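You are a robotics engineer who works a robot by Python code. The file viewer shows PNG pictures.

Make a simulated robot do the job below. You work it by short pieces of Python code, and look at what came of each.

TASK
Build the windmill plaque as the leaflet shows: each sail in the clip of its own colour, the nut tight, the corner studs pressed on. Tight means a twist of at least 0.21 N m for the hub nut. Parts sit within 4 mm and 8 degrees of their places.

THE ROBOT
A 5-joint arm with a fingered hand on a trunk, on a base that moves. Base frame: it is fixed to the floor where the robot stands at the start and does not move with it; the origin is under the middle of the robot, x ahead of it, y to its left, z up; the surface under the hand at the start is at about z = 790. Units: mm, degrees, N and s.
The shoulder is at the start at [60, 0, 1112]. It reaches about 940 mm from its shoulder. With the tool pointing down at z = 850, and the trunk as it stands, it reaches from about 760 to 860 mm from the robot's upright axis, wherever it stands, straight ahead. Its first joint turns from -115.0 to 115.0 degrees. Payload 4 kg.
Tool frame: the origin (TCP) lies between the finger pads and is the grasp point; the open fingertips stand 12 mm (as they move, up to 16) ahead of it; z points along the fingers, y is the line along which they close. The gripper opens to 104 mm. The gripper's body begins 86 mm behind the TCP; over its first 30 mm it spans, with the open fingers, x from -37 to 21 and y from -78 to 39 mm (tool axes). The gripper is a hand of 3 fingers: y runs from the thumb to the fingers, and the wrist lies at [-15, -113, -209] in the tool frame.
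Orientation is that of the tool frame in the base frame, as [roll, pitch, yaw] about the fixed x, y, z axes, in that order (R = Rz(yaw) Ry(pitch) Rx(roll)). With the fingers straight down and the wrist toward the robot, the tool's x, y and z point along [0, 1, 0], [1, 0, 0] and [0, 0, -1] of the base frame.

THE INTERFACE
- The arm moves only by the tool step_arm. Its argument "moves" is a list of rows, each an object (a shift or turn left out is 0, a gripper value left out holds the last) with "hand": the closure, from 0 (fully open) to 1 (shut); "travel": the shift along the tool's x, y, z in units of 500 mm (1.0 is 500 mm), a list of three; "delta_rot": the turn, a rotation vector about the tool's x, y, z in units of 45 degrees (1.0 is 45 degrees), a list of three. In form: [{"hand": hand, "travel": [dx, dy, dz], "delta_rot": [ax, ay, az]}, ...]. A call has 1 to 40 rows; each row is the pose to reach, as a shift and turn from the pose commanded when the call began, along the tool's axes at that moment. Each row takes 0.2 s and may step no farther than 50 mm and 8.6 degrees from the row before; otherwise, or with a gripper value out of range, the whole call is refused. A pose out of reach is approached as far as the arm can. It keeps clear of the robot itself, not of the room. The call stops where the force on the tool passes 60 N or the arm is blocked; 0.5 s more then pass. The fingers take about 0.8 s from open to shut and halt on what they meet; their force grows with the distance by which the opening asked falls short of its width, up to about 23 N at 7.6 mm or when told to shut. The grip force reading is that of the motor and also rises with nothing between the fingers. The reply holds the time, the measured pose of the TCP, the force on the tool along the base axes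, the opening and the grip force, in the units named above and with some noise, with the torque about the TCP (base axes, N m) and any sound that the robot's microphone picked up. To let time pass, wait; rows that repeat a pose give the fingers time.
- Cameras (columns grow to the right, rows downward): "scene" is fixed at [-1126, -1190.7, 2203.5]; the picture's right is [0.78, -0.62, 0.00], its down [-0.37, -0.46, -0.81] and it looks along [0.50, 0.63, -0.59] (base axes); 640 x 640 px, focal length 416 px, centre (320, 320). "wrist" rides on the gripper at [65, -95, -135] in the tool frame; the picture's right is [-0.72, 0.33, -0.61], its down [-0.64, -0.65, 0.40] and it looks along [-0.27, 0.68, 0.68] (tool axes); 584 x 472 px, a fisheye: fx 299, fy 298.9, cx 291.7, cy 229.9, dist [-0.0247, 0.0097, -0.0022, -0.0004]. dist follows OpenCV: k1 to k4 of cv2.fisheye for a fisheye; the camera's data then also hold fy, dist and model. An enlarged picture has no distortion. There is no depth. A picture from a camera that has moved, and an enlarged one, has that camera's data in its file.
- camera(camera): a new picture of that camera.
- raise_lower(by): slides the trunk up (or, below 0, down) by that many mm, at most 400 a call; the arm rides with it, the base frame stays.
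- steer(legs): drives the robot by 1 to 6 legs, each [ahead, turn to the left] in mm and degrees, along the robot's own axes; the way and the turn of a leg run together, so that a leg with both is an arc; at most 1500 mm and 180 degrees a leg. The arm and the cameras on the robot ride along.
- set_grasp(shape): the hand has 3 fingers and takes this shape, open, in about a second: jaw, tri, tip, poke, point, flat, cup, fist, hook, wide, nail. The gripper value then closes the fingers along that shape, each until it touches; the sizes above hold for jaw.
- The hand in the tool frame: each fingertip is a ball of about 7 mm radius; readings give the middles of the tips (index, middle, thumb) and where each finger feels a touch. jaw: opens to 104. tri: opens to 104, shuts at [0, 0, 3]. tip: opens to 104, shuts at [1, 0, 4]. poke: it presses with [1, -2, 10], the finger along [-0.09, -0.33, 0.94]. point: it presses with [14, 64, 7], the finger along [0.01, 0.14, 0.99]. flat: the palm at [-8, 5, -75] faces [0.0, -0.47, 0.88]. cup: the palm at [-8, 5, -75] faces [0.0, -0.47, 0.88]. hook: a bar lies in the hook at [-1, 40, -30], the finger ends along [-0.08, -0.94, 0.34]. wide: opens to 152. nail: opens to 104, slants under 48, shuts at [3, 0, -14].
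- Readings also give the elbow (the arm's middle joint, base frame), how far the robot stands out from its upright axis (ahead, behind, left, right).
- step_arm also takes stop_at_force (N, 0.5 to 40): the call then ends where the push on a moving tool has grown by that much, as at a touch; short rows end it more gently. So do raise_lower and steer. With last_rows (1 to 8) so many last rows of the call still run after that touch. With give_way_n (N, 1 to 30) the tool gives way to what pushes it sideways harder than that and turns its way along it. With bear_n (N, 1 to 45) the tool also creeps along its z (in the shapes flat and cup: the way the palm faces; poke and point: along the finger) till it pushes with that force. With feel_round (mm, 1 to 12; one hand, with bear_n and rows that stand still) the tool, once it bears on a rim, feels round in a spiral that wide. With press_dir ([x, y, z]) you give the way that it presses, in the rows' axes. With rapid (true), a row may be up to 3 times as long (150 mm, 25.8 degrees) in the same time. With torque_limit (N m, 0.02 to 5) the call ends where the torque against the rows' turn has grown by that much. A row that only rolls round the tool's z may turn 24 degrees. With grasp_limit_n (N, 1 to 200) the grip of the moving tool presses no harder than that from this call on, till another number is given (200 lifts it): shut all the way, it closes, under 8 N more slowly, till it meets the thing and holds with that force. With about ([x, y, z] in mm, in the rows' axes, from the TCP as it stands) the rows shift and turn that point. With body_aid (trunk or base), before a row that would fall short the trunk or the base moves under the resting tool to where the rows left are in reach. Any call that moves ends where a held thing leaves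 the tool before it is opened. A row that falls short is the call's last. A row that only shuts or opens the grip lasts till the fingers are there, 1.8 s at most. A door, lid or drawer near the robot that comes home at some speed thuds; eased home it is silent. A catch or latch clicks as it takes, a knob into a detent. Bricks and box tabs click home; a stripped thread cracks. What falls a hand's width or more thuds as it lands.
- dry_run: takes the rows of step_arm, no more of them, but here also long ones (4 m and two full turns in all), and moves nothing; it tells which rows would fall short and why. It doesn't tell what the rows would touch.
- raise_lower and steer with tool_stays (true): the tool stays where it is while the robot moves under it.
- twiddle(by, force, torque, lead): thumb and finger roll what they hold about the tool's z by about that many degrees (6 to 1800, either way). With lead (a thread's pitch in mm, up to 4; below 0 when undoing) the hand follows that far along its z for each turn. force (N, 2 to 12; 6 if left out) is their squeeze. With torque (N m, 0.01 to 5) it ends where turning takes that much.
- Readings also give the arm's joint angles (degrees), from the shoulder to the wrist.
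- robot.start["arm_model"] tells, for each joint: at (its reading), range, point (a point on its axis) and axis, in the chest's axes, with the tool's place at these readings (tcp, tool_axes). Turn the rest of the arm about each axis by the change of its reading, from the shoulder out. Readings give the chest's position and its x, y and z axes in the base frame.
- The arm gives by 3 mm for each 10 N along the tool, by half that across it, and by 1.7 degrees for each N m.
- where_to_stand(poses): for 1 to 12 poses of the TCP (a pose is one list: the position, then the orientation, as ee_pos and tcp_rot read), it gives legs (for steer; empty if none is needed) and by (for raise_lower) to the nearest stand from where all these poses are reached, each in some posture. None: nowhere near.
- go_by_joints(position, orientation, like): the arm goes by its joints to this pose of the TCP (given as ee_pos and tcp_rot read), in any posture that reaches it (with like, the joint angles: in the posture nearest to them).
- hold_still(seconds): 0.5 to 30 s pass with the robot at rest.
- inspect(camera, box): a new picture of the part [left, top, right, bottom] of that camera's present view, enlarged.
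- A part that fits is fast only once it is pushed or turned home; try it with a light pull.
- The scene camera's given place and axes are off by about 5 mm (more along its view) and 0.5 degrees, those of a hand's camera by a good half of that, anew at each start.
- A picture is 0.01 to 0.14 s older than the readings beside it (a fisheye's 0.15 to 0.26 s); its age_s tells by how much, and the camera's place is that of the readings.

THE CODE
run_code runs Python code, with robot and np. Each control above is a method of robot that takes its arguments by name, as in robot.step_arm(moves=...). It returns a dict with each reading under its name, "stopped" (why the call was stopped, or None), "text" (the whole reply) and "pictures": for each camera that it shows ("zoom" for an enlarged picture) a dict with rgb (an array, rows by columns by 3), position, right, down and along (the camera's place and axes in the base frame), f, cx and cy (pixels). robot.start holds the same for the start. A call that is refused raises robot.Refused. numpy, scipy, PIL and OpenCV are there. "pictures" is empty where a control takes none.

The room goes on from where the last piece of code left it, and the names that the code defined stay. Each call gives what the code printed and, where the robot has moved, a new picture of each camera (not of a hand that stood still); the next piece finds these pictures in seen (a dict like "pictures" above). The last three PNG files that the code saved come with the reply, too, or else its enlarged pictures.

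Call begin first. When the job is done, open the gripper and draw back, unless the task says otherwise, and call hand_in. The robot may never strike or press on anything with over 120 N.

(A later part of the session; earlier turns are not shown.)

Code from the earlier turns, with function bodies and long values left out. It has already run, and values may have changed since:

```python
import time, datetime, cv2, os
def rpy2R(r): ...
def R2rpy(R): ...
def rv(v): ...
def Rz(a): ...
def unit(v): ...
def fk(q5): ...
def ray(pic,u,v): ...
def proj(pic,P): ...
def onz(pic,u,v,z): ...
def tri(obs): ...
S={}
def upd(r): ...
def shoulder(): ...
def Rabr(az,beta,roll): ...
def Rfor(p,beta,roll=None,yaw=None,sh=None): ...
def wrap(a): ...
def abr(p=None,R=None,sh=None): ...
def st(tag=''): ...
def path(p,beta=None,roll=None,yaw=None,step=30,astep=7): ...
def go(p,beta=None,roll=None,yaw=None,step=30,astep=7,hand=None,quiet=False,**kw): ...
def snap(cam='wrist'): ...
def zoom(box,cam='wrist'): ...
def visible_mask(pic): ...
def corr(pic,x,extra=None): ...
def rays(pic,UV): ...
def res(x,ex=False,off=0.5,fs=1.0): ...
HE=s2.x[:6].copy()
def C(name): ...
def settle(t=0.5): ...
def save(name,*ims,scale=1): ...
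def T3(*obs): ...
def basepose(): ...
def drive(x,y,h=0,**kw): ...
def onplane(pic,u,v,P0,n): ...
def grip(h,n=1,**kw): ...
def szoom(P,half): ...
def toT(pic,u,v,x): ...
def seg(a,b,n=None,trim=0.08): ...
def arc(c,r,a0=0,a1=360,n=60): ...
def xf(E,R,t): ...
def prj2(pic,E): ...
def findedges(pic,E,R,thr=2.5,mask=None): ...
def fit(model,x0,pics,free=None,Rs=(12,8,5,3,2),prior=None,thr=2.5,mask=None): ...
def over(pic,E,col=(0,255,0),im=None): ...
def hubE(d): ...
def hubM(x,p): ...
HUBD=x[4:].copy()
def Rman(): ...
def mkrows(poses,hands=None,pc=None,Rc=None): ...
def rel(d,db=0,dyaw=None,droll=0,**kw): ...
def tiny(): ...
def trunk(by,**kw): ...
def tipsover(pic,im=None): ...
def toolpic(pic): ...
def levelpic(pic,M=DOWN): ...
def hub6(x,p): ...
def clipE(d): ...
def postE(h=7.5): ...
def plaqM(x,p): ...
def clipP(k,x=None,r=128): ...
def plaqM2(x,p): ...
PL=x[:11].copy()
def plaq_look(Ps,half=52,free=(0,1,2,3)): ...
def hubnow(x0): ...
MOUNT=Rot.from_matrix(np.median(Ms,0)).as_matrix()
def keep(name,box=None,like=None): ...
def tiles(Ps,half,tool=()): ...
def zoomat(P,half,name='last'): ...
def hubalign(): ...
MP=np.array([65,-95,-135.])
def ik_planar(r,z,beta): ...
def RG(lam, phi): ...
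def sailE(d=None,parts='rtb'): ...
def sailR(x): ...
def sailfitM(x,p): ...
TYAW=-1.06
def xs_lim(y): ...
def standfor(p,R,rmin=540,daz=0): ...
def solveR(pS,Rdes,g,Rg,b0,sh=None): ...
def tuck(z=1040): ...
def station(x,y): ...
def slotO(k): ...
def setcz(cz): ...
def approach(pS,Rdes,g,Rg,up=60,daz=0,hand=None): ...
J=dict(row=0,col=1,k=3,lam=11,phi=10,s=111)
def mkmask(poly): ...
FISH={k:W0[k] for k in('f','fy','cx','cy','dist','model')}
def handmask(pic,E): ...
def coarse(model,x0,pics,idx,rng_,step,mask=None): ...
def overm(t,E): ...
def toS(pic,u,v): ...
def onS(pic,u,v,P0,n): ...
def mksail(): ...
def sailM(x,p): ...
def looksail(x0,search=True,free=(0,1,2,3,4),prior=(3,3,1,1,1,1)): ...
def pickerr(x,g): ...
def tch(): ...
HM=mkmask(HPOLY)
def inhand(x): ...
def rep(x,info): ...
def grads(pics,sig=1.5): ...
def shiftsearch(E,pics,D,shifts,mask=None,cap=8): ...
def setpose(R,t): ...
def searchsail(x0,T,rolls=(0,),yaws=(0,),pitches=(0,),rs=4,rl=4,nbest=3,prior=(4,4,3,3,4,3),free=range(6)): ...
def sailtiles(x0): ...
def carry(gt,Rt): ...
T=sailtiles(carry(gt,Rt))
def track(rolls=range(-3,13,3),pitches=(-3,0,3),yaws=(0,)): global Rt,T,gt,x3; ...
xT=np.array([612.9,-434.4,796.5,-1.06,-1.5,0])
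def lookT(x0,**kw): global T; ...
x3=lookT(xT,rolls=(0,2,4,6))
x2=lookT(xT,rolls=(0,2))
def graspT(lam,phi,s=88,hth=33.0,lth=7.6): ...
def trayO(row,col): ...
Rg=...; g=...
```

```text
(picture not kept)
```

```python
def quiet_look(x0,**kw):
    global T
    T=sailtiles(x0); return searchsail(x0,T,**kw)
def lower_to_grasp(row,col,lam,s,hth=33.0):
    """hand is above the sail, open; phi follows from the stand"""
    global g,Rg,x2,xT
    xT=np.r_[trayO(row,col),TYAW,-1.8,0]
    x2,info=quiet_look(xT,rolls=(0,),rs=5,rl=5,prior=(4,4,1,1,1,0.3)); print('seen',x2,info)
    phi=J['phi']
    for _ in range(2):
        g,Rg=graspT(lam,phi,s,hth); o,R,e=pickerr(x2,g); p,b,r,pe=solveR(o+[0,0,28],R,g,Rg,35); phi+=pe
    g,Rg=graspT(lam,phi,s,hth); p,b,r,pe=solveR(o+[0,0,28],R,g,Rg,35); J['phi']=phi
    print('phi',phi,'pe',pe,'b,r',b,r)
    go(p,b,r,quiet=True,stop_at_force=4); settle()
    for i in range(4):
        x2,info=quiet_look(xT,rolls=(0,),rs=5,rl=5,prior=(4,4,1,1,1,0.3)); o,R,e=pickerr(x2,g); print('e',e,info)
        if info['inl']<0.18: raise RuntimeError('bad fit')
        if abs(e[1])<0.7 and abs(e[0])<2.5: break
        rel(R@[e[0],e[1],0]); settle()
    trunk(e[2],stop_at_force=2.5); settle()
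    x2,info=quiet_look(xT,rolls=(0,),rs=5,rl=5,prior=(4,4,1,1,1,0.3)); o,R,e=pickerr(x2,g); print('e',e); rep(x2,info); tch()
    return e
J.update(phi=26)
e=lower_to_grasp(0,1,28,88)
save('a.png',*[tipsover(t,overm(t,sailM(x2,t))) for t in T])
```

```text
seen [ 612.29 -432.89  797.8    -1.13   -2.46    0.09] {'n': 468, 'inl': 0.34, 'med': 0.17, 'sc': 1227}
phi 27.036769529274316 pe 0.001402616013660064 b,r 38.14549417687776 -47.389845992908015
e [ -0.77  -1.04 -27.49] {'n': 468, 'inl': 0.31, 'med': 0.24, 'sc': 1209}
e [  0.13   0.16 -27.87] {'n': 468, 'inl': 0.31, 'med': 0.2, 'sc': 1201}
e [-0.37  0.44 -0.25]
sail [ 611.13 -432.65  796.48   -1.24   -2.41    0.18] {'n': 468, 'inl': 0.31, 'med': 0.2, 'sc': 1266} | tcp in sail [87.67 -1.85 34.76] lam,phi,yaw [25.27 27.07 -1.14]
   tips in sail [[95.8, -15.8, 30.8], [79.5, -15.2, 23.4], [88.1, 13.2, 35.1]]
  tips [[5.7, 15.0, 4.4], [-12.2, 14.5, 3.6], [0.3, -14.8, 2.8]] touch None w 13.0 gf 0.1 F ['mean force: [0.58, 0.19, 0.16]']
at 317 s; pictures: scene, wrist, a.png
```

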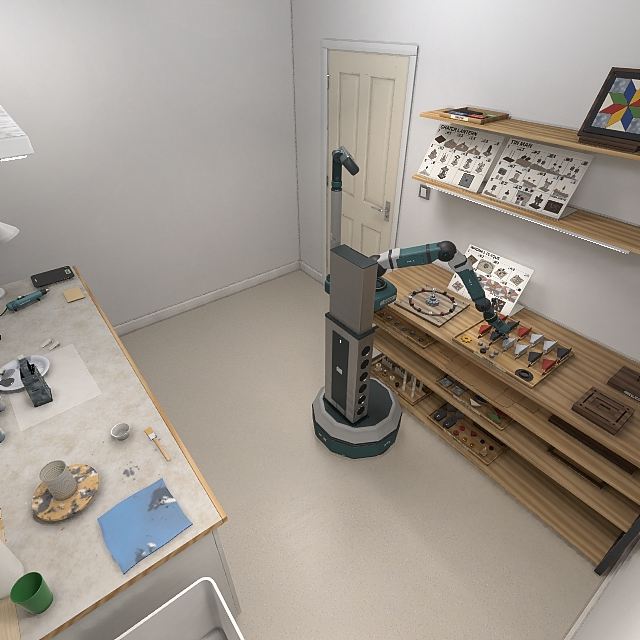

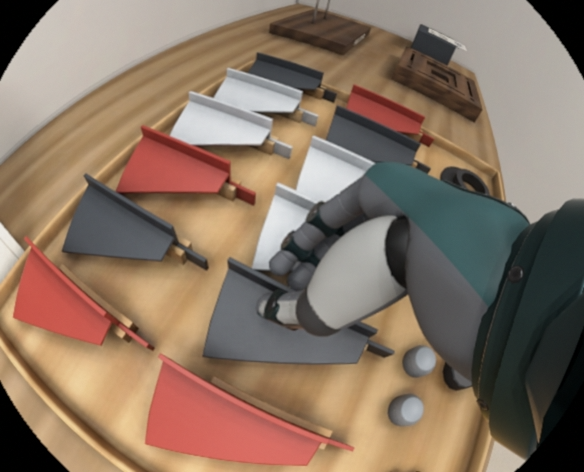

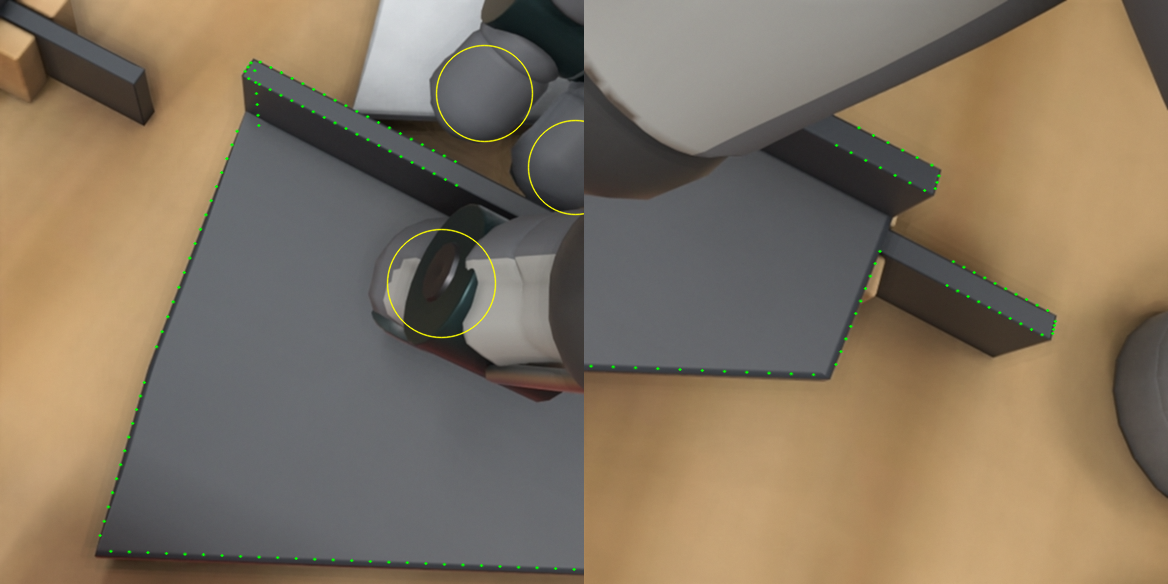

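```python
Rs_=sailR(x2)
print([onS(T[1],u-584,v,[0,1.45,0],[0,1,0]) for u,v in [(993,357),(1051,338),(878,296),(887,216),(932,192)]],[onS(T[0],u,v,[0,1.45,0],[0,1,0]) for u,v in [(246,111),(243,73),(440,210)]])
grip(1.0,1,grasp_limit_n=10); grip(1.0,3); settle(); tch()
x3,info=quiet_look(xT,rolls=(0,2,4,6)); rep(x3,info); gt,Rt,_=inhand(x3)
for d in (6,6,8):
    trunk(d); settle(); tch(); track(rolls=range(-3,13,3),yaws=(-1.5,0,1.5))
save('a.png',*[tipsover(t,overm(t,sailM(x3,t))) for t in T])
```

```text
[array([ 0.11,  1.45, -0.5 ]), array([ 0.27,  1.45, 15.38]), array([15.54,  1.45, -0.23]), array([24.93,  1.45, 26.11]), array([24.82,  1.45, 38.48])] [array([124.91,   1.45,  26.54]), array([124.83,   1.45,  38.81]), array([93.67,  1.45, 26.94])]
  tips [[5.1, 5.9, 2.8], [-10.1, 6.4, 4.7], [-0.9, -8.9, 3.8]] touch [[5.0, 0.7, 3.8], [-10.1, 0.7, 5.6], [-0.6, -4.6, 3.7]] w 1.0 gf 10.3 F ['mean force: [0.01, 0.25, -0.39]']
sail [ 610.91 -432.12  796.42   -1.36   -0.26    0.02] {'n': 468, 'inl': 0.31, 'med': 0.21, 'sc': 1229} | tcp in sail [87.99 -0.87 34.51] lam,phi,yaw [27.69 26.93  0.08]
   tips in sail [[94.2, -6.2, 33.5], [81.6, -6.4, 24.9], [88.2, 8.5, 32.0]]
  tips [[5.1, 5.9, 2.8], [-10.1, 6.4, 4.7], [-0.9, -8.9, 3.8]] touch [[4.8, 1.1, 4.7], [-10.0, 1.0, 5.1], [-1.2, -3.4, 4.1]] w 1.0 gf 10.2 F ['mean force: [-0.28, -0.25, 0.01]']
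sail [ 611.49 -432.73  800.86   -1.23   -0.37   -0.37] {'n': 468, 'inl': 0.31, 'med': 0.25, 'sc': 1225} | tcp in sail [87.94 -0.87 34.51] lam,phi,yaw [27.66 26.71 -0.03]
   tips in sail [[94.2, -6.2, 33.5], [81.5, -6.4, 24.9], [88.2, 8.5, 32.0]]
  tips [[5.3, 6.4, 3.5], [-10.1, 6.4, 4.7], [-0.9, -8.9, 3.8]] touch [[5.6, 1.4, 3.8], [-10.2, 0.1, 5.1], [-0.7, -3.8, 3.6]] w 1.1 gf 10.1 F ['mean force: [-0.18, -0.3, -0.41]']
sail [ 611.92 -432.5   807.15   -1.39   -0.2    -0.18] {'n': 468, 'inl': 0.31, 'med': 0.24, 'sc': 1237} | tcp in sail [87.89 -0.74 34.55] lam,phi,yaw [27.88 26.84  0.27]
   tips in sail [[94.7, -6.5, 32.9], [81.5, -6.3, 24.9], [88.1, 8.6, 32.0]]
  tips [[5.3, 6.4, 3.5], [-10.1, 6.4, 4.7], [-0.9, -8.9, 3.8]] touch [[5.5, 1.4, 3.9], [-10.2, 1.4, 4.8], [-0.9, -4.0, 4.2]] w 1.1 gf 9.8 F ['mean force: [-0.07, -0.06, -0.21]']
sail [ 612.81 -432.63  817.22   -1.53   -0.2    -0.2 ] {'n': 468, 'inl': 0.32, 'med': 0.23, 'sc': 1234} | tcp in sail [87.83 -0.7  34.49] lam,phi,yaw [28.   26.86  0.47]
   tips in sail [[94.6, -6.4, 32.9], [81.4, -6.3, 24.9], [88.0, 8.7, 32.0]]
at 323 s; pictures: scene, wrist, a.png
```

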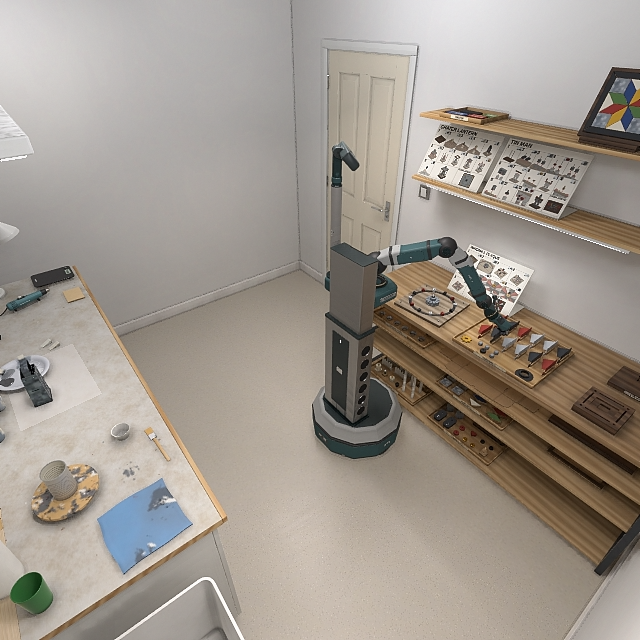

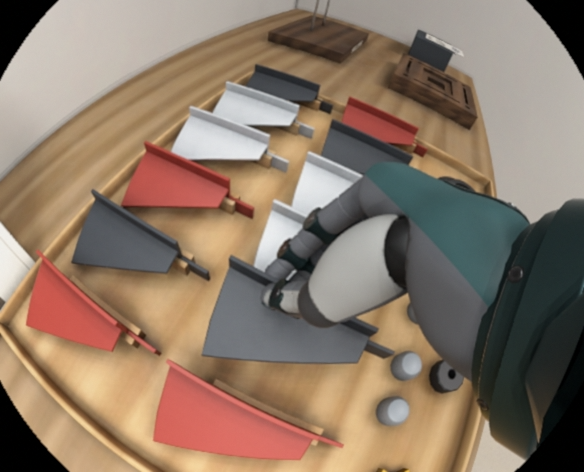

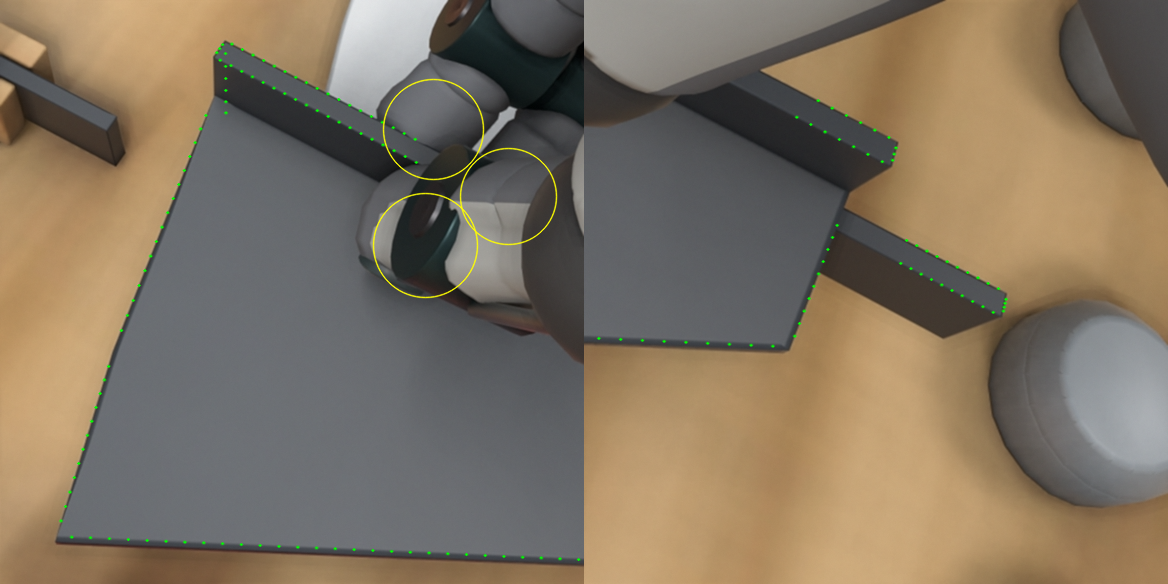

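```python
def mksail():
    t=1.4; ht=38.1; hb=15.05
    E=[seg([24.5,t,ht],[125,t,ht],50,0.01),seg([24.5,-t,ht],[125,-t,ht],50,0.01),seg([125,-t,ht],[125,t,ht],3,0.25),seg([24.5,-t,ht],[24.5,t,ht],3,0.25),
       seg([0,t,hb],[18,t,hb],12),seg([0,-t,hb],[18,-t,hb],12),seg([0,-t,hb],[0,t,hb],4,0.25),
       seg([0,1.5,-0.2],[14,1.5,-0.2],10),seg([0,1.5,0],[0,1.5,15],8),seg([125,1.5,27],[125,1.5,38],5),seg([24.5,1.5,27],[24.5,1.5,38],5),seg([25,1.5,26.5],[125,1.5,26.5],30,0.02),
       seg([24.35,4,25.7],[24.35,18.5,21.3],10),seg([24.35,18.5,21.3],[113.3,57.3,9.5],40,0.02),seg([113.3,57.3,9.5],[119,36,16],12),seg([119,36,16],[125.1,1.6,26.4],16)]
    return np.vstack(E)
SE=mksail()
trunk(70); settle(); track(rolls=(0,),pitches=(0,))
SPOLY=[np.array([[24.3,1.5,26.3],[24.3,18.5,21.1],[113.3,57.3,9.3],[119,36,15.8],[125,1.5,26.3]]),np.array([[24.5,0,0],[125,0,0],[125,0,38.5],[24.5,0,38.5]]),np.array([[0,0,0],[25,0,0],[25,0,15.3],[0,0,15.3]]),np.array([[24.5,-1.6,38],[125,-1.6,38],[125,1.6,38],[24.5,1.6,38]])]
def occl(cam,P,polys,margin=0.8):
    hid=np.zeros(len(P),bool); D=P-cam
    for Q in polys:
        n=unit(np.cross(Q[1]-Q[0],Q[2]-Q[0])+np.cross(Q[-2]-Q[0],Q[-1]-Q[0])); den=D@n; t=((Q[0]-cam)@n)/np.where(np.abs(den)<1e-9,1e-9,den)
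        X=cam+t[:,None]*D; ins=(t>0)&(t<1-1.5/np.linalg.norm(D,axis=1))
        for i in range(len(Q)):
            e=unit(Q[(i+1)%len(Q)]-Q[i]); ins&=(np.cross(e,X-Q[i])@n)>-margin
        hid|=ins
    return hid
def sailpolys(x): return [Q@sailR(x).T+x[:3] for Q in SPOLY]
def circ(c,r,n=12): a=np.linspace(0,2*np.pi,n,endpoint=False); return np.c_[c[0]+r*np.cos(a),c[1]+r*np.sin(a),np.full(n,c[2])]
CLD=PL[4:9].copy()
CLE=np.vstack([xf(clipE(CLD),Rz(30*k),0) for k in range(12)]); HBE=hubE(HUBD)
PLC=np.array([680.3,1.9,828.4,4.3])
def sceneM(x,p):  # x,y,z,yaw, hub dx,dy,dz,dyaw
    return np.vstack([xf(CLE,Rz(x[3]),x[:3]),xf(HBE,Rz(x[3]+x[7]),x[:3]+[x[4],x[5],23.24+x[6]])])
PLACED={}
SEAT=-7.4; R0S=21.5
def seatx(k,x=None):
    x=PLC if x is None else x; th=x[3]+30*k
    return np.r_[x[:3]+Rz(th)@[R0S,0,SEAT],th,0,0]
def lookscene(k,held=True,extra=True):
    """one pose: fits the held sail, the clips and the hub"""
    global gt,Rt,x3,T,XP
    Ps=[];hs=[]
    if held:
        xs=carry(gt,Rt); R=sailR(xs); Ps=[xs[:3]+R@[103,17,28],xs[:3]+R@[25,8,25]]; hs=[58,42]
    Ps.append(PLC[:3]+[0,0,12]); hs.append(62)
    full=keep('full'); polys=sum([sailpolys(seatx(j)) for j in PLACED],[])+(sailpolys(xs) if held else [])
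    cand=[]
    for j in range(12):
        E=xf(clipE(CLD),Rz(PLC[3]+30*j),PLC[:3]); uv=proj(full,E[:,:3])
        v=(handmask(full,E)&~occl(full['position'],E[:,:3],polys)&(uv[:,0]>8)&(uv[:,0]<576)&(uv[:,1]>8)&(uv[:,1]<464)&(np.hypot(uv[:,0]-292,uv[:,1]-230)<310)).mean()
        if v>0.5: cand.append((np.linalg.norm(E[:,:3].mean(0)-full['position']),j))
    cand.sort(); js=[j for _,j in cand[:5]]
    for j in js: Ps.append(PLC[:3]+Rz(PLC[3]+30*j)@[128,0,0]); hs.append(30)
    T=tiles(Ps,hs); i1=None
    if held:
        xs=carry(gt,Rt); x3,i1=searchsail(xs,T[:2],rolls=(-2,0,2),yaws=(-1,0,1),pitches=(-2,0,2),rs=2.4,rl=2,nbest=2); gt,Rt,_=inhand(x3); TT=T[2:]
    else: TT=T
    polys=sum([sailpolys(seatx(j)) for j in PLACED],[])+(sailpolys(x3) if held else [])
    bz=PLC[2]+23.24; polys+=[circ([PLC[0],PLC[1],bz-d],17.5) for d in (0.5,5,10)]
    def mk(p,E): return handmask(p,E)&~occl(p['position'],E[:,:3],polys)
    x0=np.r_[PLC,0,0,0,0]; D=grads(TT)
    sh=np.array([[a,b,0] for a in np.arange(-3.5,3.6,0.5) for b in np.arange(-3.5,3.6,0.5)])
    sc=shiftsearch(sceneM(x0,0),TT,D,sh,mk); x0[:3]+=sh[sc.argmax()]
    XP,i2=fit(sceneM,x0,TT,Rs=(8,5,3,2),mask=mk,prior=[3,3,1.5,0.3,0.3,0.3,0.1,0.5]); i2['n']=int(i2['n']*i2['inl']); i2['clips']=js
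    S['mk']=mk; S['TT']=TT
    if not held: return XP,i2
    return slot_err(k),i1,i2
def slot_err(k):
    th=XP[3]+30*k; Rs=sailR(x3); hub=XP[:3]+[XP[4],XP[5],0]
    tab=Rz(th+XP[7]).T@(x3[:3]+Rs@[0,0,0]-hub); tab2=Rz(th+XP[7]).T@(x3[:3]+Rs@[17,0,0]-hub); foot=Rz(th).T@(x3[:3]+Rs@[114,0,0]-XP[:3])
    a=setpose(Rz(th).T@Rs,[0,0,0])
    return dict(r0=tab[0],ltab=tab[1],ltab2=tab2[1],ztab=tab[2]-7.5,rfoot=foot[0],lfoot=foot[1],zfoot=foot[2],yaw=a[3],roll=a[4],pitch=a[5])
def pe_(d): return ' '.join('%s %.2f'%(k,v) for k,v in d.items())
def show():
    TT=S['TT']; mk=S['mk']; E=sceneM(XP,0)
    ims=[overm(t,sailM(x3,t)) for t in T[:2]]+[over(t,E[mk(t,E)]) for t in TT[:2]]
    save('a.png',*ims,scale=0.75)
J['k']=3
o,R=slotO(3); o[2]=821
sf=approach(o+R@[2,0,0],R,gt,Rt,up=45)
d,i1,i2=lookscene(3); print(pe_(d),i1,i2,XP); rep(x3,i1); show()
```

```text
sail [ 610.61 -429.69  887.02   -2.19    0.03    0.13] {'n': 540, 'inl': 0.3, 'med': 0.36, 'sc': 1378} | tcp in sail [87.91 -1.01 34.65] lam,phi,yaw [28.15 27.07  1.15]
   tips in sail [[94.8, -6.7, 33.1], [80.8, -6.4, 25.0], [88.0, 8.4, 32.1]]
{'az': np.float64(45.827172200103476), 'beta': np.float64(38.272810217592706), 'r': np.float64(547.6691018369504), 'base': array([ 162.74, -402.3 ]), 'cz': 1150, 'q': array([56.23, 86.43, -0.93])}
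station [ 162.74 -402.3 ] [ 161.1  -398.1    -0.68] 
target [672.94 113.26 900.17] 38.06727790509618 -46.91325327862195 pitch -0.31092403793501233
go t 354.4 p [673.  114.3 900.6] abr [ 45.56  37.72 -47.05  -0.01] F [-0.5  0.4  0.8] T [-0.01  0.01 -0.01] w 0.3 gf 9.7 q [-46.3  56.5  85.8  -0.1  47. ] base [ 163.1 -399.    -0.6] cz 1196.7  
r0 23.41 ltab 0.06 ltab2 -0.17 ztab 29.14 rfoot 137.25 lfoot -1.81 zfoot 35.56 yaw -0.78 roll 1.82 pitch 0.54 {'n': 540, 'inl': 0.29, 'med': 0.31, 'sc': 1431} {'n': 276, 'inl': 0.2, 'med': 0.18, 'clips': [4]} [680.98   3.31 828.16   4.27   0.35  -0.11  -0.01   0.02]
sail [679.52  26.54 864.8   93.5    1.82   0.54] {'n': 540, 'inl': 0.29, 'med': 0.31, 'sc': 1431} | tcp in sail [87.46  0.46 35.97] lam,phi,yaw [29.92 27.18  2.7 ]
   tips in sail [[94.9, -5.0, 35.9], [80.6, -5.9, 26.0], [88.5, 7.7, 33.0]]
at 355 s; pictures: scene, wrist, a.png
```

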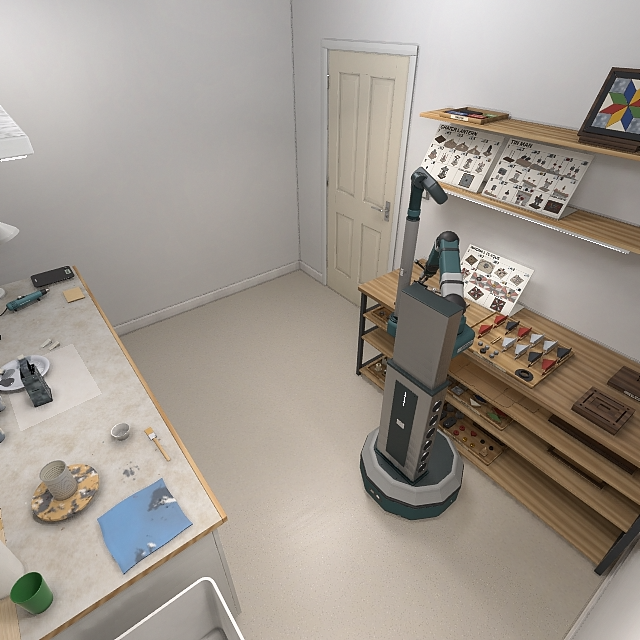

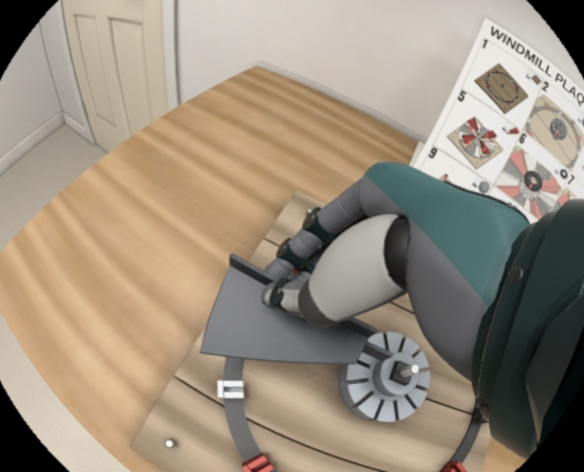

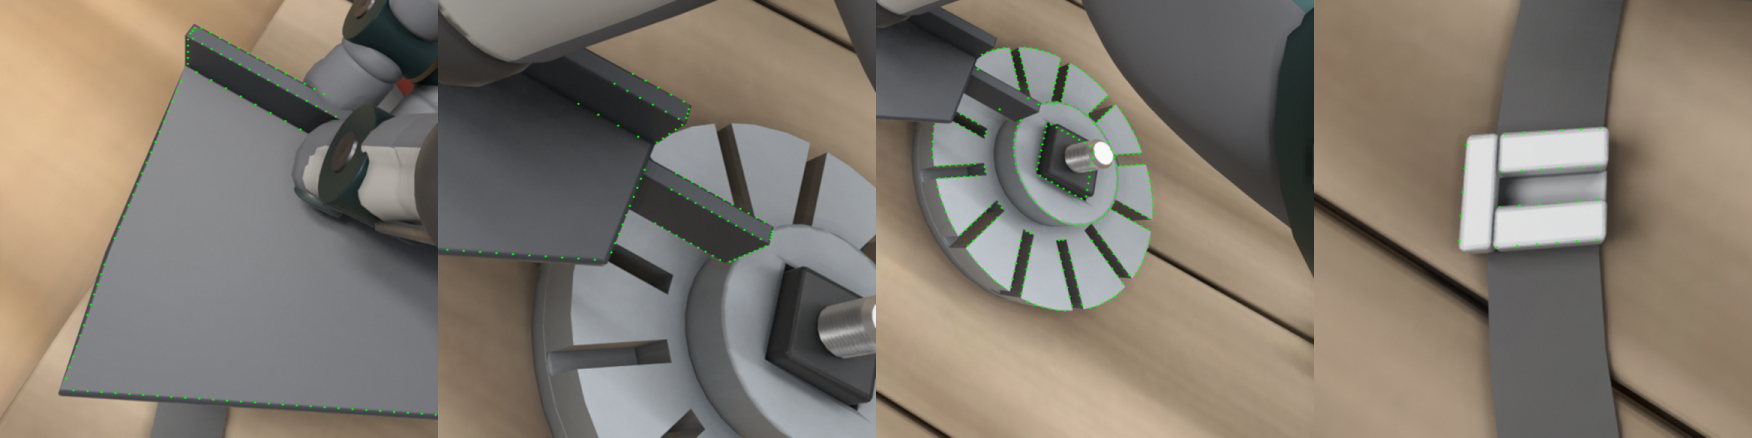

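```python
t=S['TT'][1]; Rk=Rz(XP[3]+120)
for nm,u,v in [('end wall',1497,175),('end wall',1497,205),('inner end',1607,150),('inner end',1605,220),('outer',1465,190),('slot a',1550,169.5),('slot b',1550,204),('side a',1550,130),('side b',1550,245)]:
    print(nm,Rk.T@(onz(t,(u-1314)/.75,v/.75,XP[2])-XP[:3]))
print('cam',Rk.T@(t['position']-XP[:3]))
def correct(k,r0,zt,bias=(0,0),rot=True):
    """move so that the tab's inner lower corner is at radius r0, zt above the hub's disc"""
    th=XP[3]+30*k; hub=XP[:3]+[XP[4],XP[5],0]
    A=hub+Rz(th+XP[7])@[r0,bias[0],7.5+zt]; B=XP[:3]+Rz(th)@[r0+114,bias[1],0]
    th2=np.degrees(np.arctan2(B[1]-A[1],B[0]-A[0])); b0=abr()[1]
    p,b,r,pe=solveR(A,Rz(th2),gt,Rt,b0)
    go(p,b,r,quiet=True,stop_at_force=4); settle(); return pe
for i in range(2):
    pe=correct(3,22.5,6); d,i1,i2=lookscene(3); print(pe_(d),i1,i2,XP,inhand(x3)[2])
show()
```

```text
end wall [134.4   -1.78   0.  ]
end wall [134.13   1.84   0.  ]
inner end [119.23  -4.     0.  ]
inner end [119.22   4.53   0.  ]
outer [138.62  -0.22   0.  ]
slot a [127.12  -2.03   0.  ]
slot b [126.89   2.15   0.  ]
side a [127.39  -6.95   0.  ]
side b [126.62   7.01   0.  ]
cam [122.67  13.41 236.44]
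r0 23.28 ltab -1.48 ltab2 -1.15 ztab 6.46 rfoot 137.13 lfoot 0.51 zfoot 14.11 yaw 1.14 roll -0.20 pitch -0.08 {'n': 540, 'inl': 0.29, 'med': 0.23, 'sc': 1417} {'n': 276, 'inl': 0.2, 'med': 0.17, 'clips': [4]} [679.59   4.37 827.79   4.25   0.29  -0.11  -0.01   0.03] [29.74 27.14  1.8 ]
r0 22.58 ltab -0.96 ltab2 -0.84 ztab 5.35 rfoot 136.42 lfoot -0.36 zfoot 15.10 yaw 0.45 roll -0.24 pitch -1.13 {'n': 540, 'inl': 0.29, 'med': 0.35, 'sc': 1313} {'n': 276, 'inl': 0.2, 'med': 0.17, 'clips': [4]} [681.33   2.93 828.11   4.32   0.31  -0.11  -0.02   0.02] [29.65 26.89  1.56]
at 358 s; pictures: scene, wrist, a.png
```

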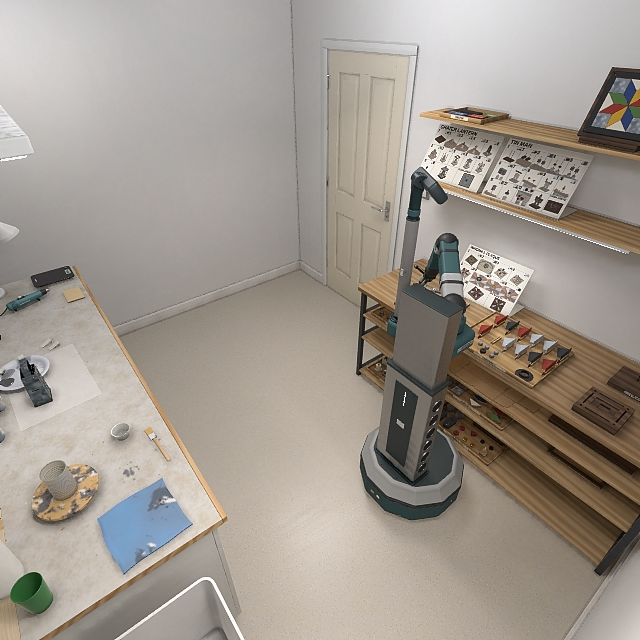

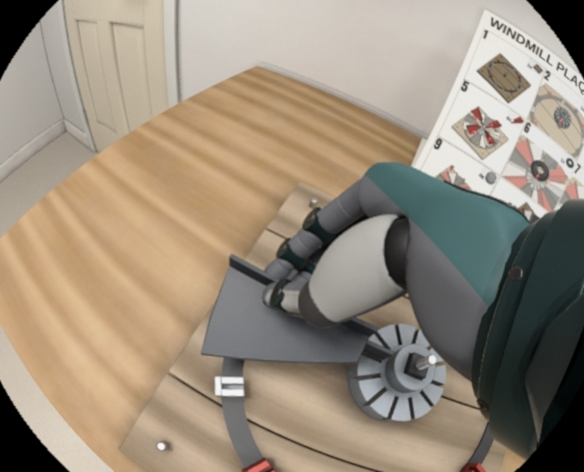

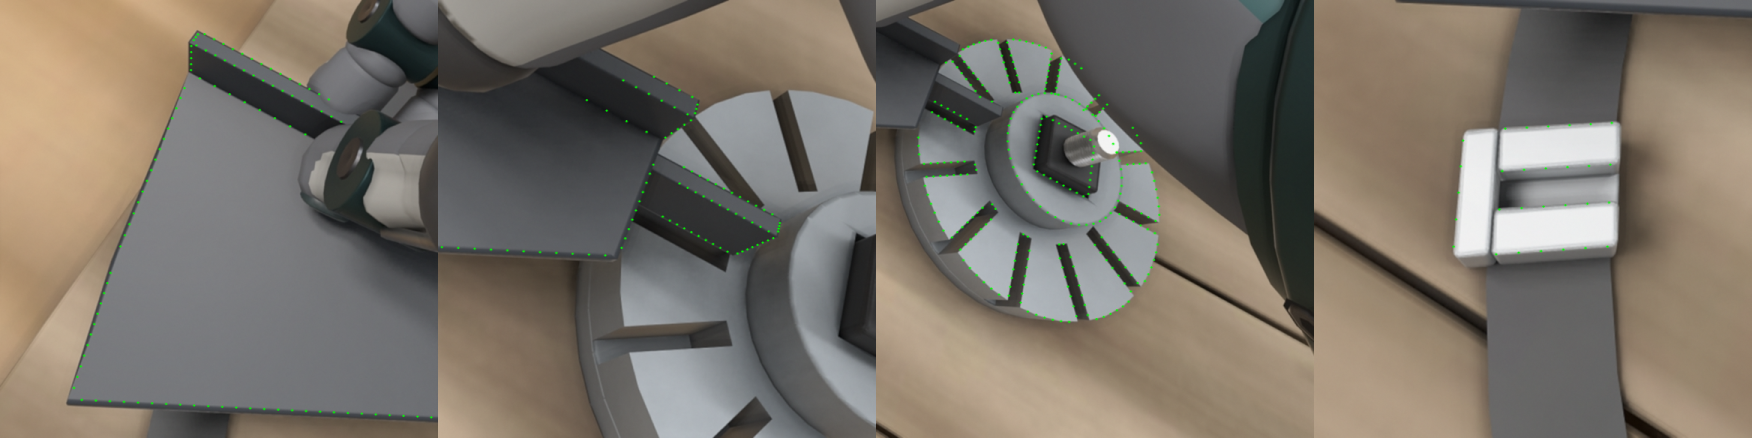

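```python
xk=np.array([609.03,-651.03,797,-1.07,-2.54,0]); Rk_=sailR(xk)
print([Rk_.T@(onplane(C('s3'),u,v,xk[:3]+Rk_@[0,-1.45,0],Rk_[:,1])-xk[:3]) for u,v in [(228,69),(259,103),(244,134),(257,152),(104,482)]])
def align(k,r0,zt,tol=0.3,rtol=0.45,n=16,bias=(0,0)):
    global d
    for i in range(n):
        if max(abs(d['ltab']-bias[0]),abs(d['ltab2']-bias[0]))<tol and abs(d['lfoot']-bias[1])<tol+0.15 and abs(d['r0']-r0)<rtol and abs(d['roll'])<1.0 and abs(d['ztab']-zt)<1.5: return True
        if abs(d['lfoot']-bias[1]-d['ltab']+bias[0])>0.45 or abs(d['roll'])>0.7: correct(k,r0,zt,bias)
        else:
            v=Rz(XP[3]+30*k)@[r0-d['r0'],(bias[0]-d['ltab'])*0.7+(bias[1]-d['lfoot'])*0.3,zt-d['ztab']]
            rel(v,stop_at_force=4); settle()
        d,i1,i2=lookscene(k); print(i,pe_(d),i1['inl'],i2['n'])
        if i1['inl']<0.17 or i2['n']<100: raise RuntimeError('bad fit')
    return False
t0=time.time(); print(align(3,22.0,2.5),time.time()-t0); show()
```

```text
[array([124.64,  -1.45,  38.85]), array([124.8 ,  -1.45,  12.58]), array([113.33,  -1.45,  12.81]), array([111.85,  -1.45,  -1.05]), array([ 0.22, -1.45, -1.14])]
0 r0 22.39 ltab 0.54 ltab2 0.58 ztab 2.14 rfoot 136.51 lfoot 0.70 zfoot 11.85 yaw 0.07 roll 0.51 pitch -1.11 0.27 262
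1 r0 21.05 ltab 0.71 ltab2 0.68 ztab 4.65 rfoot 134.93 lfoot 0.20 zfoot 13.38 yaw -0.11 roll 0.03 pitch -0.62 0.28 276
2 r0 22.28 ltab -0.32 ltab2 -0.28 ztab 1.47 rfoot 136.15 lfoot -0.38 zfoot 11.01 yaw 0.13 roll 0.32 pitch -1.02 0.28 276
3 r0 22.96 ltab 0.23 ltab2 0.18 ztab 1.88 rfoot 136.77 lfoot -0.27 zfoot 11.16 yaw -0.15 roll 0.76 pitch -0.90 0.29 276
4 r0 21.75 ltab 0.12 ltab2 0.24 ztab 2.49 rfoot 135.53 lfoot 0.67 zfoot 12.17 yaw 0.43 roll -0.06 pitch -1.10 0.29 276
5 r0 21.09 ltab 1.67 ltab2 1.15 ztab 4.32 rfoot 134.92 lfoot -2.01 zfoot 12.60 yaw -1.64 roll -0.15 pitch -0.39 0.28 276
6 r0 22.19 ltab 1.67 ltab2 1.57 ztab 2.52 rfoot 135.87 lfoot 0.63 zfoot 6.83 yaw -0.34 roll -0.26 pitch 1.60 0.32 262
7 r0 21.87 ltab -0.65 ltab2 -0.56 ztab 2.44 rfoot 135.60 lfoot -0.47 zfoot 4.91 yaw 0.25 roll 0.25 pitch 2.53 0.27 290
8 r0 22.74 ltab -0.19 ltab2 -0.10 ztab 3.13 rfoot 136.33 lfoot 0.27 zfoot 5.79 yaw 0.29 roll 0.31 pitch 2.43 0.28 290
9 r0 21.61 ltab -0.27 ltab2 -0.20 ztab 2.10 rfoot 135.25 lfoot 0.02 zfoot 5.35 yaw 0.19 roll -0.04 pitch 2.14 0.24 276
True 108.13062691688538
at 369 s; pictures: scene, wrist, a.png
```

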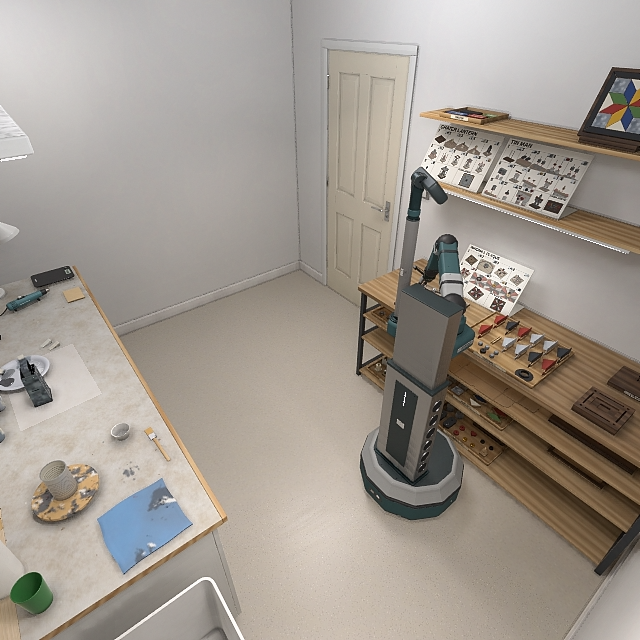

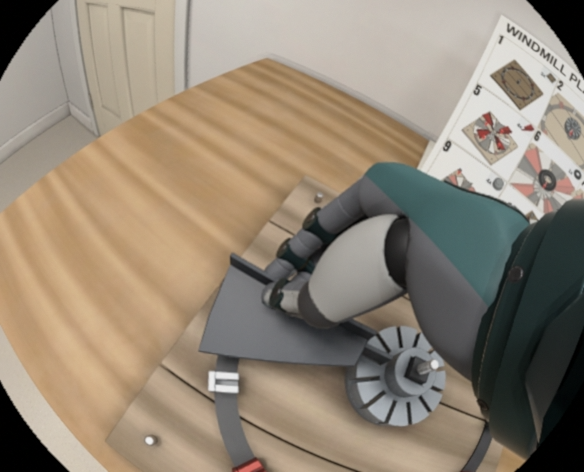

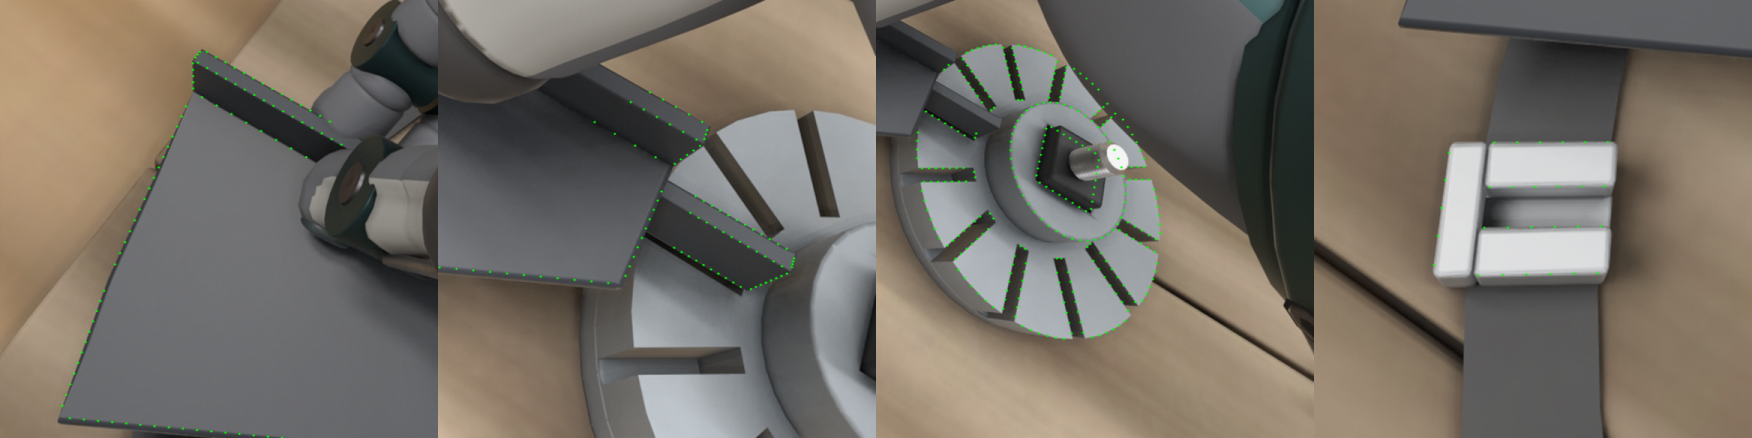

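```python
def sounds(): 
    s=[l for l in S['r']['text'].split('\n') if any(w in l for w in('sound','hear','click','thud','crack'))]
    if s: print('   SOUND',s)
for dz in (-5,-5):
    trunk(dz,stop_at_force=2.5); s_=S['r']['stopped']; sounds(); settle(); tch()
    d,i1,i2=lookscene(3); print(pe_(d),i1['inl'],i2['n'],inhand(x3)[2])
    if s_ or d['ztab']>-1: break
show()
```

```text
tips [[6.3, 6.2, 2.6], [-10.4, 4.5, 3.1], [0.1, -7.2, 1.5]] touch [[6.1, 1.8, 3.3], [-9.6, 1.1, 4.2], [-1.3, -4.4, 3.5]] w 2.1 gf 9.8 F ['mean force: [0.24, -0.49, 0.07]']
r0 22.04 ltab -0.35 ltab2 -0.27 ztab -2.71 rfoot 135.82 lfoot -0.13 zfoot 0.11 yaw 0.26 roll -0.19 pitch 2.35 0.28 235 [29.73 27.9   4.05]
  tips [[6.3, 6.2, 2.6], [-10.4, 4.5, 3.1], [0.1, -7.2, 1.5]] touch [[6.3, 1.6, 4.3], [-9.6, 1.2, 4.5], [-0.6, -4.4, 3.2]] w 2.5 gf 10.2 F ['mean force: [-0.27, -0.03, -0.22]']
r0 21.66 ltab -1.13 ltab2 -0.93 ztab -7.24 rfoot 135.47 lfoot -0.12 zfoot -4.31 yaw 0.68 roll -0.73 pitch 2.30 0.25 262 [29.09 27.9   3.35]
at 372 s; pictures: scene, wrist, a.png
```

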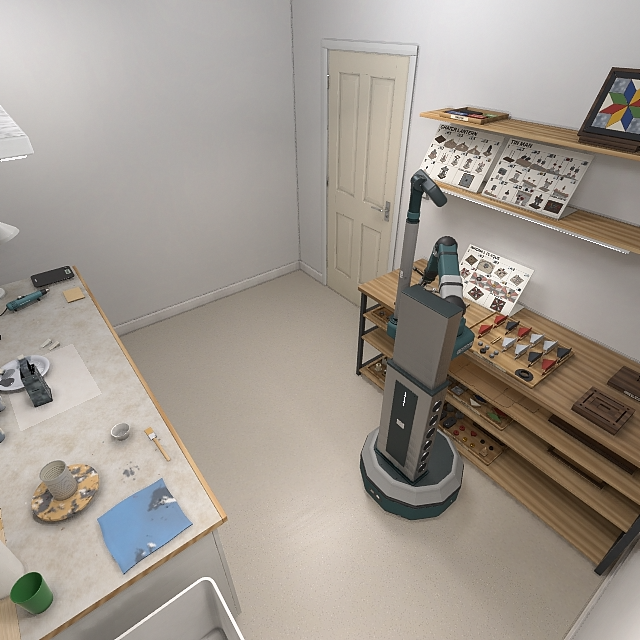

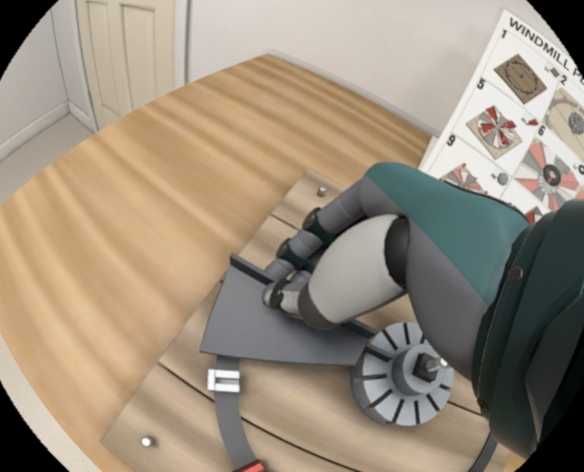

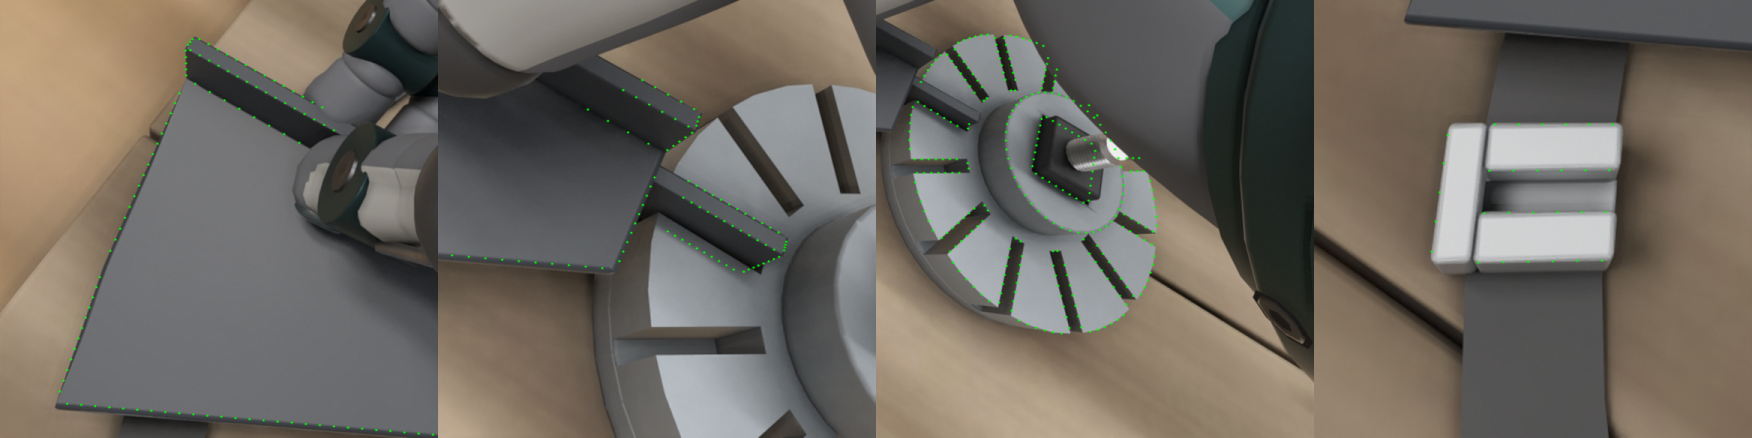

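```python
SE_FULL=SE.copy(); SE_IN=SE[~((SE[:,0]<15)&(SE[:,2]<14.5))]
SE=SE_IN
for dz in (-4,-3,-2):
    trunk(dz,stop_at_force=4); s_=S['r']['stopped']; sounds(); settle(); tch()
    d,i1,i2=lookscene(3); print(pe_(d),i1['inl'],i2['n'],inhand(x3)[2])
    if s_: break
show()
```

```text
tips [[6.3, 6.2, 2.6], [-10.4, 5.7, 4.3], [0.1, -7.2, 1.5]] touch [[6.0, 2.1, 3.4], [-9.6, 1.7, 4.0], [-1.5, -3.3, 2.8]] w 1.3 gf 10.5 F ['mean force: [-0.09, -0.21, -0.06]']
r0 22.08 ltab -1.04 ltab2 -0.87 ztab -13.35 rfoot 135.94 lfoot -0.15 zfoot -9.11 yaw 0.64 roll -0.39 pitch 1.64 0.29 249 [29.42 27.18  3.55]
  tips [[6.3, 6.2, 2.6], [-10.4, 5.7, 4.3], [0.1, -7.2, 1.5]] touch [[6.6, 2.8, 4.1], [-9.7, 1.4, 3.9], [-1.6, -4.1, 3.6]] w 1.2 gf 10.1 F ['mean force: [-0.48, -0.51, 2.32]']
r0 22.54 ltab -0.51 ltab2 -0.42 ztab -15.65 rfoot 136.43 lfoot -0.18 zfoot -9.57 yaw 0.38 roll -0.55 pitch 0.71 0.3 249 [29.13 26.39  3.72]
trunk t 375.6 p [671.9 113.2 854.2] abr [ 45.55  38.43 -43.81   0.18] F [0.4 0.3 0. ] T [ 0.02 -0.01  0.  ] w 1.3 gf 10.8 q [-46.4  60.1  84.8  -3.3  44. ] base [ 163.1 -399.    -0.6] cz 1179.4 STOP: the force on the tool changed by as much as was asked; the commanded pose is now the measured one
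  tips [[6.3, 6.2, 2.6], [-10.4, 5.7, 4.3], [0.1, -6.2, 1.9]] touch [[6.3, 1.8, 3.8], [-10.3, 0.3, 3.8], [-1.2, -3.5, 3.5]] w 1.3 gf 10.2 F ['mean force: [0.1, -0.4, 0.93]']
r0 22.81 ltab -0.48 ltab2 -0.38 ztab -15.66 rfoot 136.43 lfoot -0.10 zfoot -9.52 yaw 0.24 roll -0.32 pitch 0.68 0.29 262 [29.37 26.32  3.82]
at 376 s; pictures: scene, wrist, a.png
```

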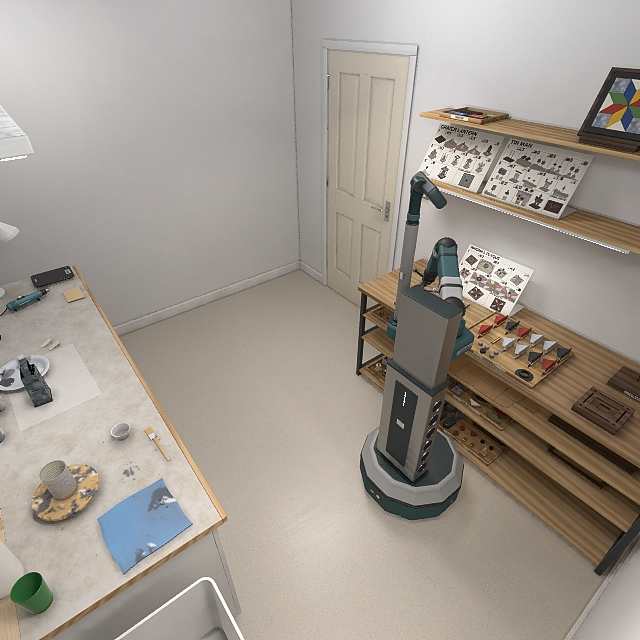

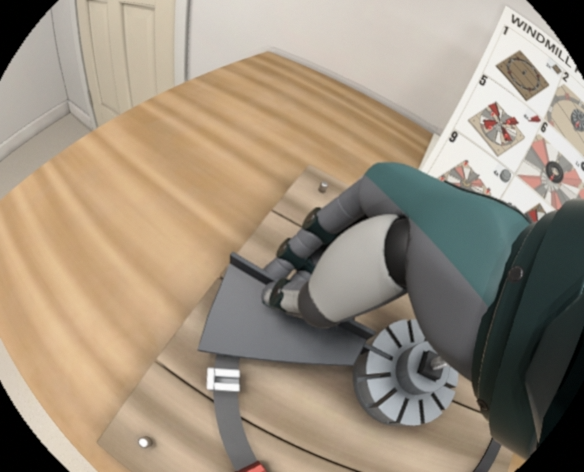

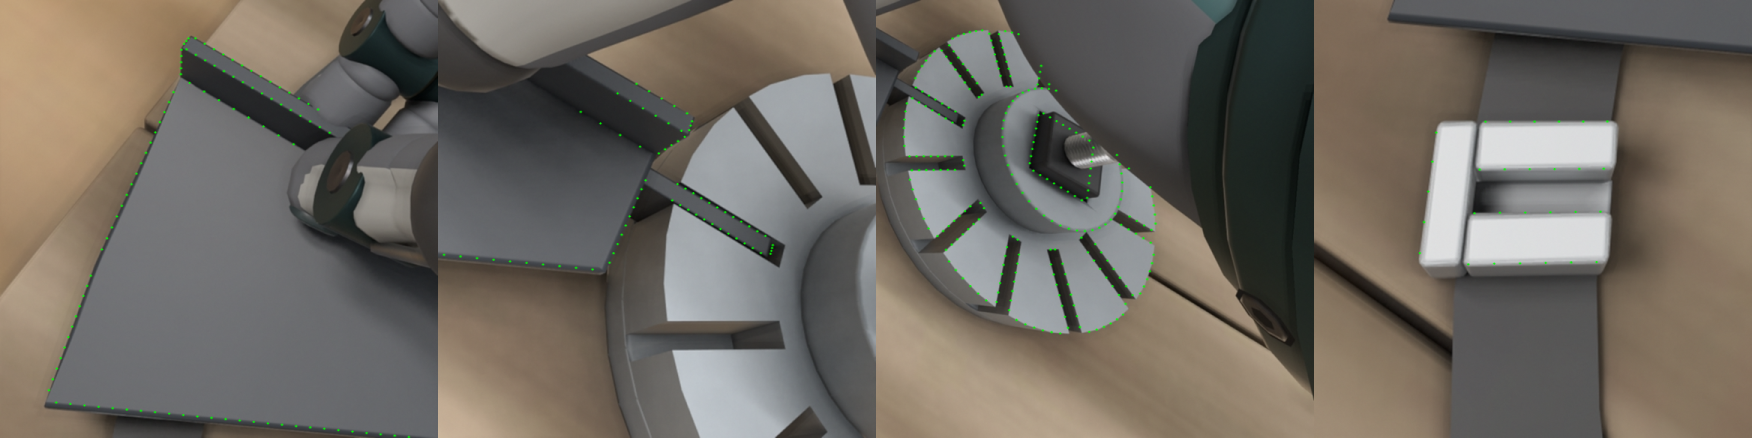

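```python
trunk(-4,stop_at_force=8); sounds(); settle(); tch()
d,i1,i2=lookscene(3); print(pe_(d),inhand(x3)[2])
grip(0.86,3); settle(); tch()
d,i1,i2=lookscene(3); print(pe_(d),inhand(x3)[2])
xs=x3.copy(); trunk(35); settle()
def checkplaced(k):
    global gt,Rt,SE,d
    SE=SE_IN; xs=seatx(k); tiles([],30); gt,Rt,_=inhand(xs)
    was=PLACED.pop(k,None)
    d,i1,i2=lookscene(k); PLACED[k]=d; print('placed',k,pe_(d),i1['inl'],i2['n']); return d
SEAT=-9.5; R0S=22.3
checkplaced(3); show()
```

```text
trunk t 377.2 p [672.  113.4 854.2] abr [ 45.62  38.43 -43.86   0.14] F [ 0.  -2.9  2.5] T [-0.04  0.04 -0.01] w 1.3 gf 9.6 q [-46.4  59.6  84.9  -2.9  44. ] base [ 163.1 -399.    -0.6] cz 1176.4 STOP: the force on the tool changed by as much as was asked; the commanded pose is now the measured one
  tips [[6.3, 6.2, 2.6], [-10.4, 5.7, 4.3], [0.1, -6.2, 1.9]] touch [[6.7, 2.1, 3.8], [-10.2, 0.9, 4.0], [-0.5, -3.3, 3.1]] w 1.3 gf 10.5 F ['mean force: [0.3, -1.81, 1.26]']
r0 22.79 ltab -1.68 ltab2 -1.48 ztab -17.02 rfoot 136.66 lfoot -0.63 zfoot -9.70 yaw 0.74 roll -0.76 pitch 0.09 [28.81 25.74  3.23]
  tips [[6.1, 13.5, 2.9], [-11.2, 14.1, 3.8], [0.1, -14.7, 2.5]] touch None w 15.8 gf 0.0 F ['mean force: [-0.01, 0.34, 0.16]']
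r0 23.04 ltab -1.00 ltab2 -0.86 ztab -16.48 rfoot 136.77 lfoot -0.42 zfoot -8.92 yaw 0.50 roll -2.53 pitch -0.03 [26.85 25.81  2.61]
placed 3 r0 23.14 ltab -1.29 ltab2 -1.12 ztab -17.90 rfoot 136.99 lfoot -0.35 zfoot -10.43 yaw 0.59 roll -2.27 pitch 0.01 0.33 304
at 381 s; pictures: scene, wrist, a.png
```

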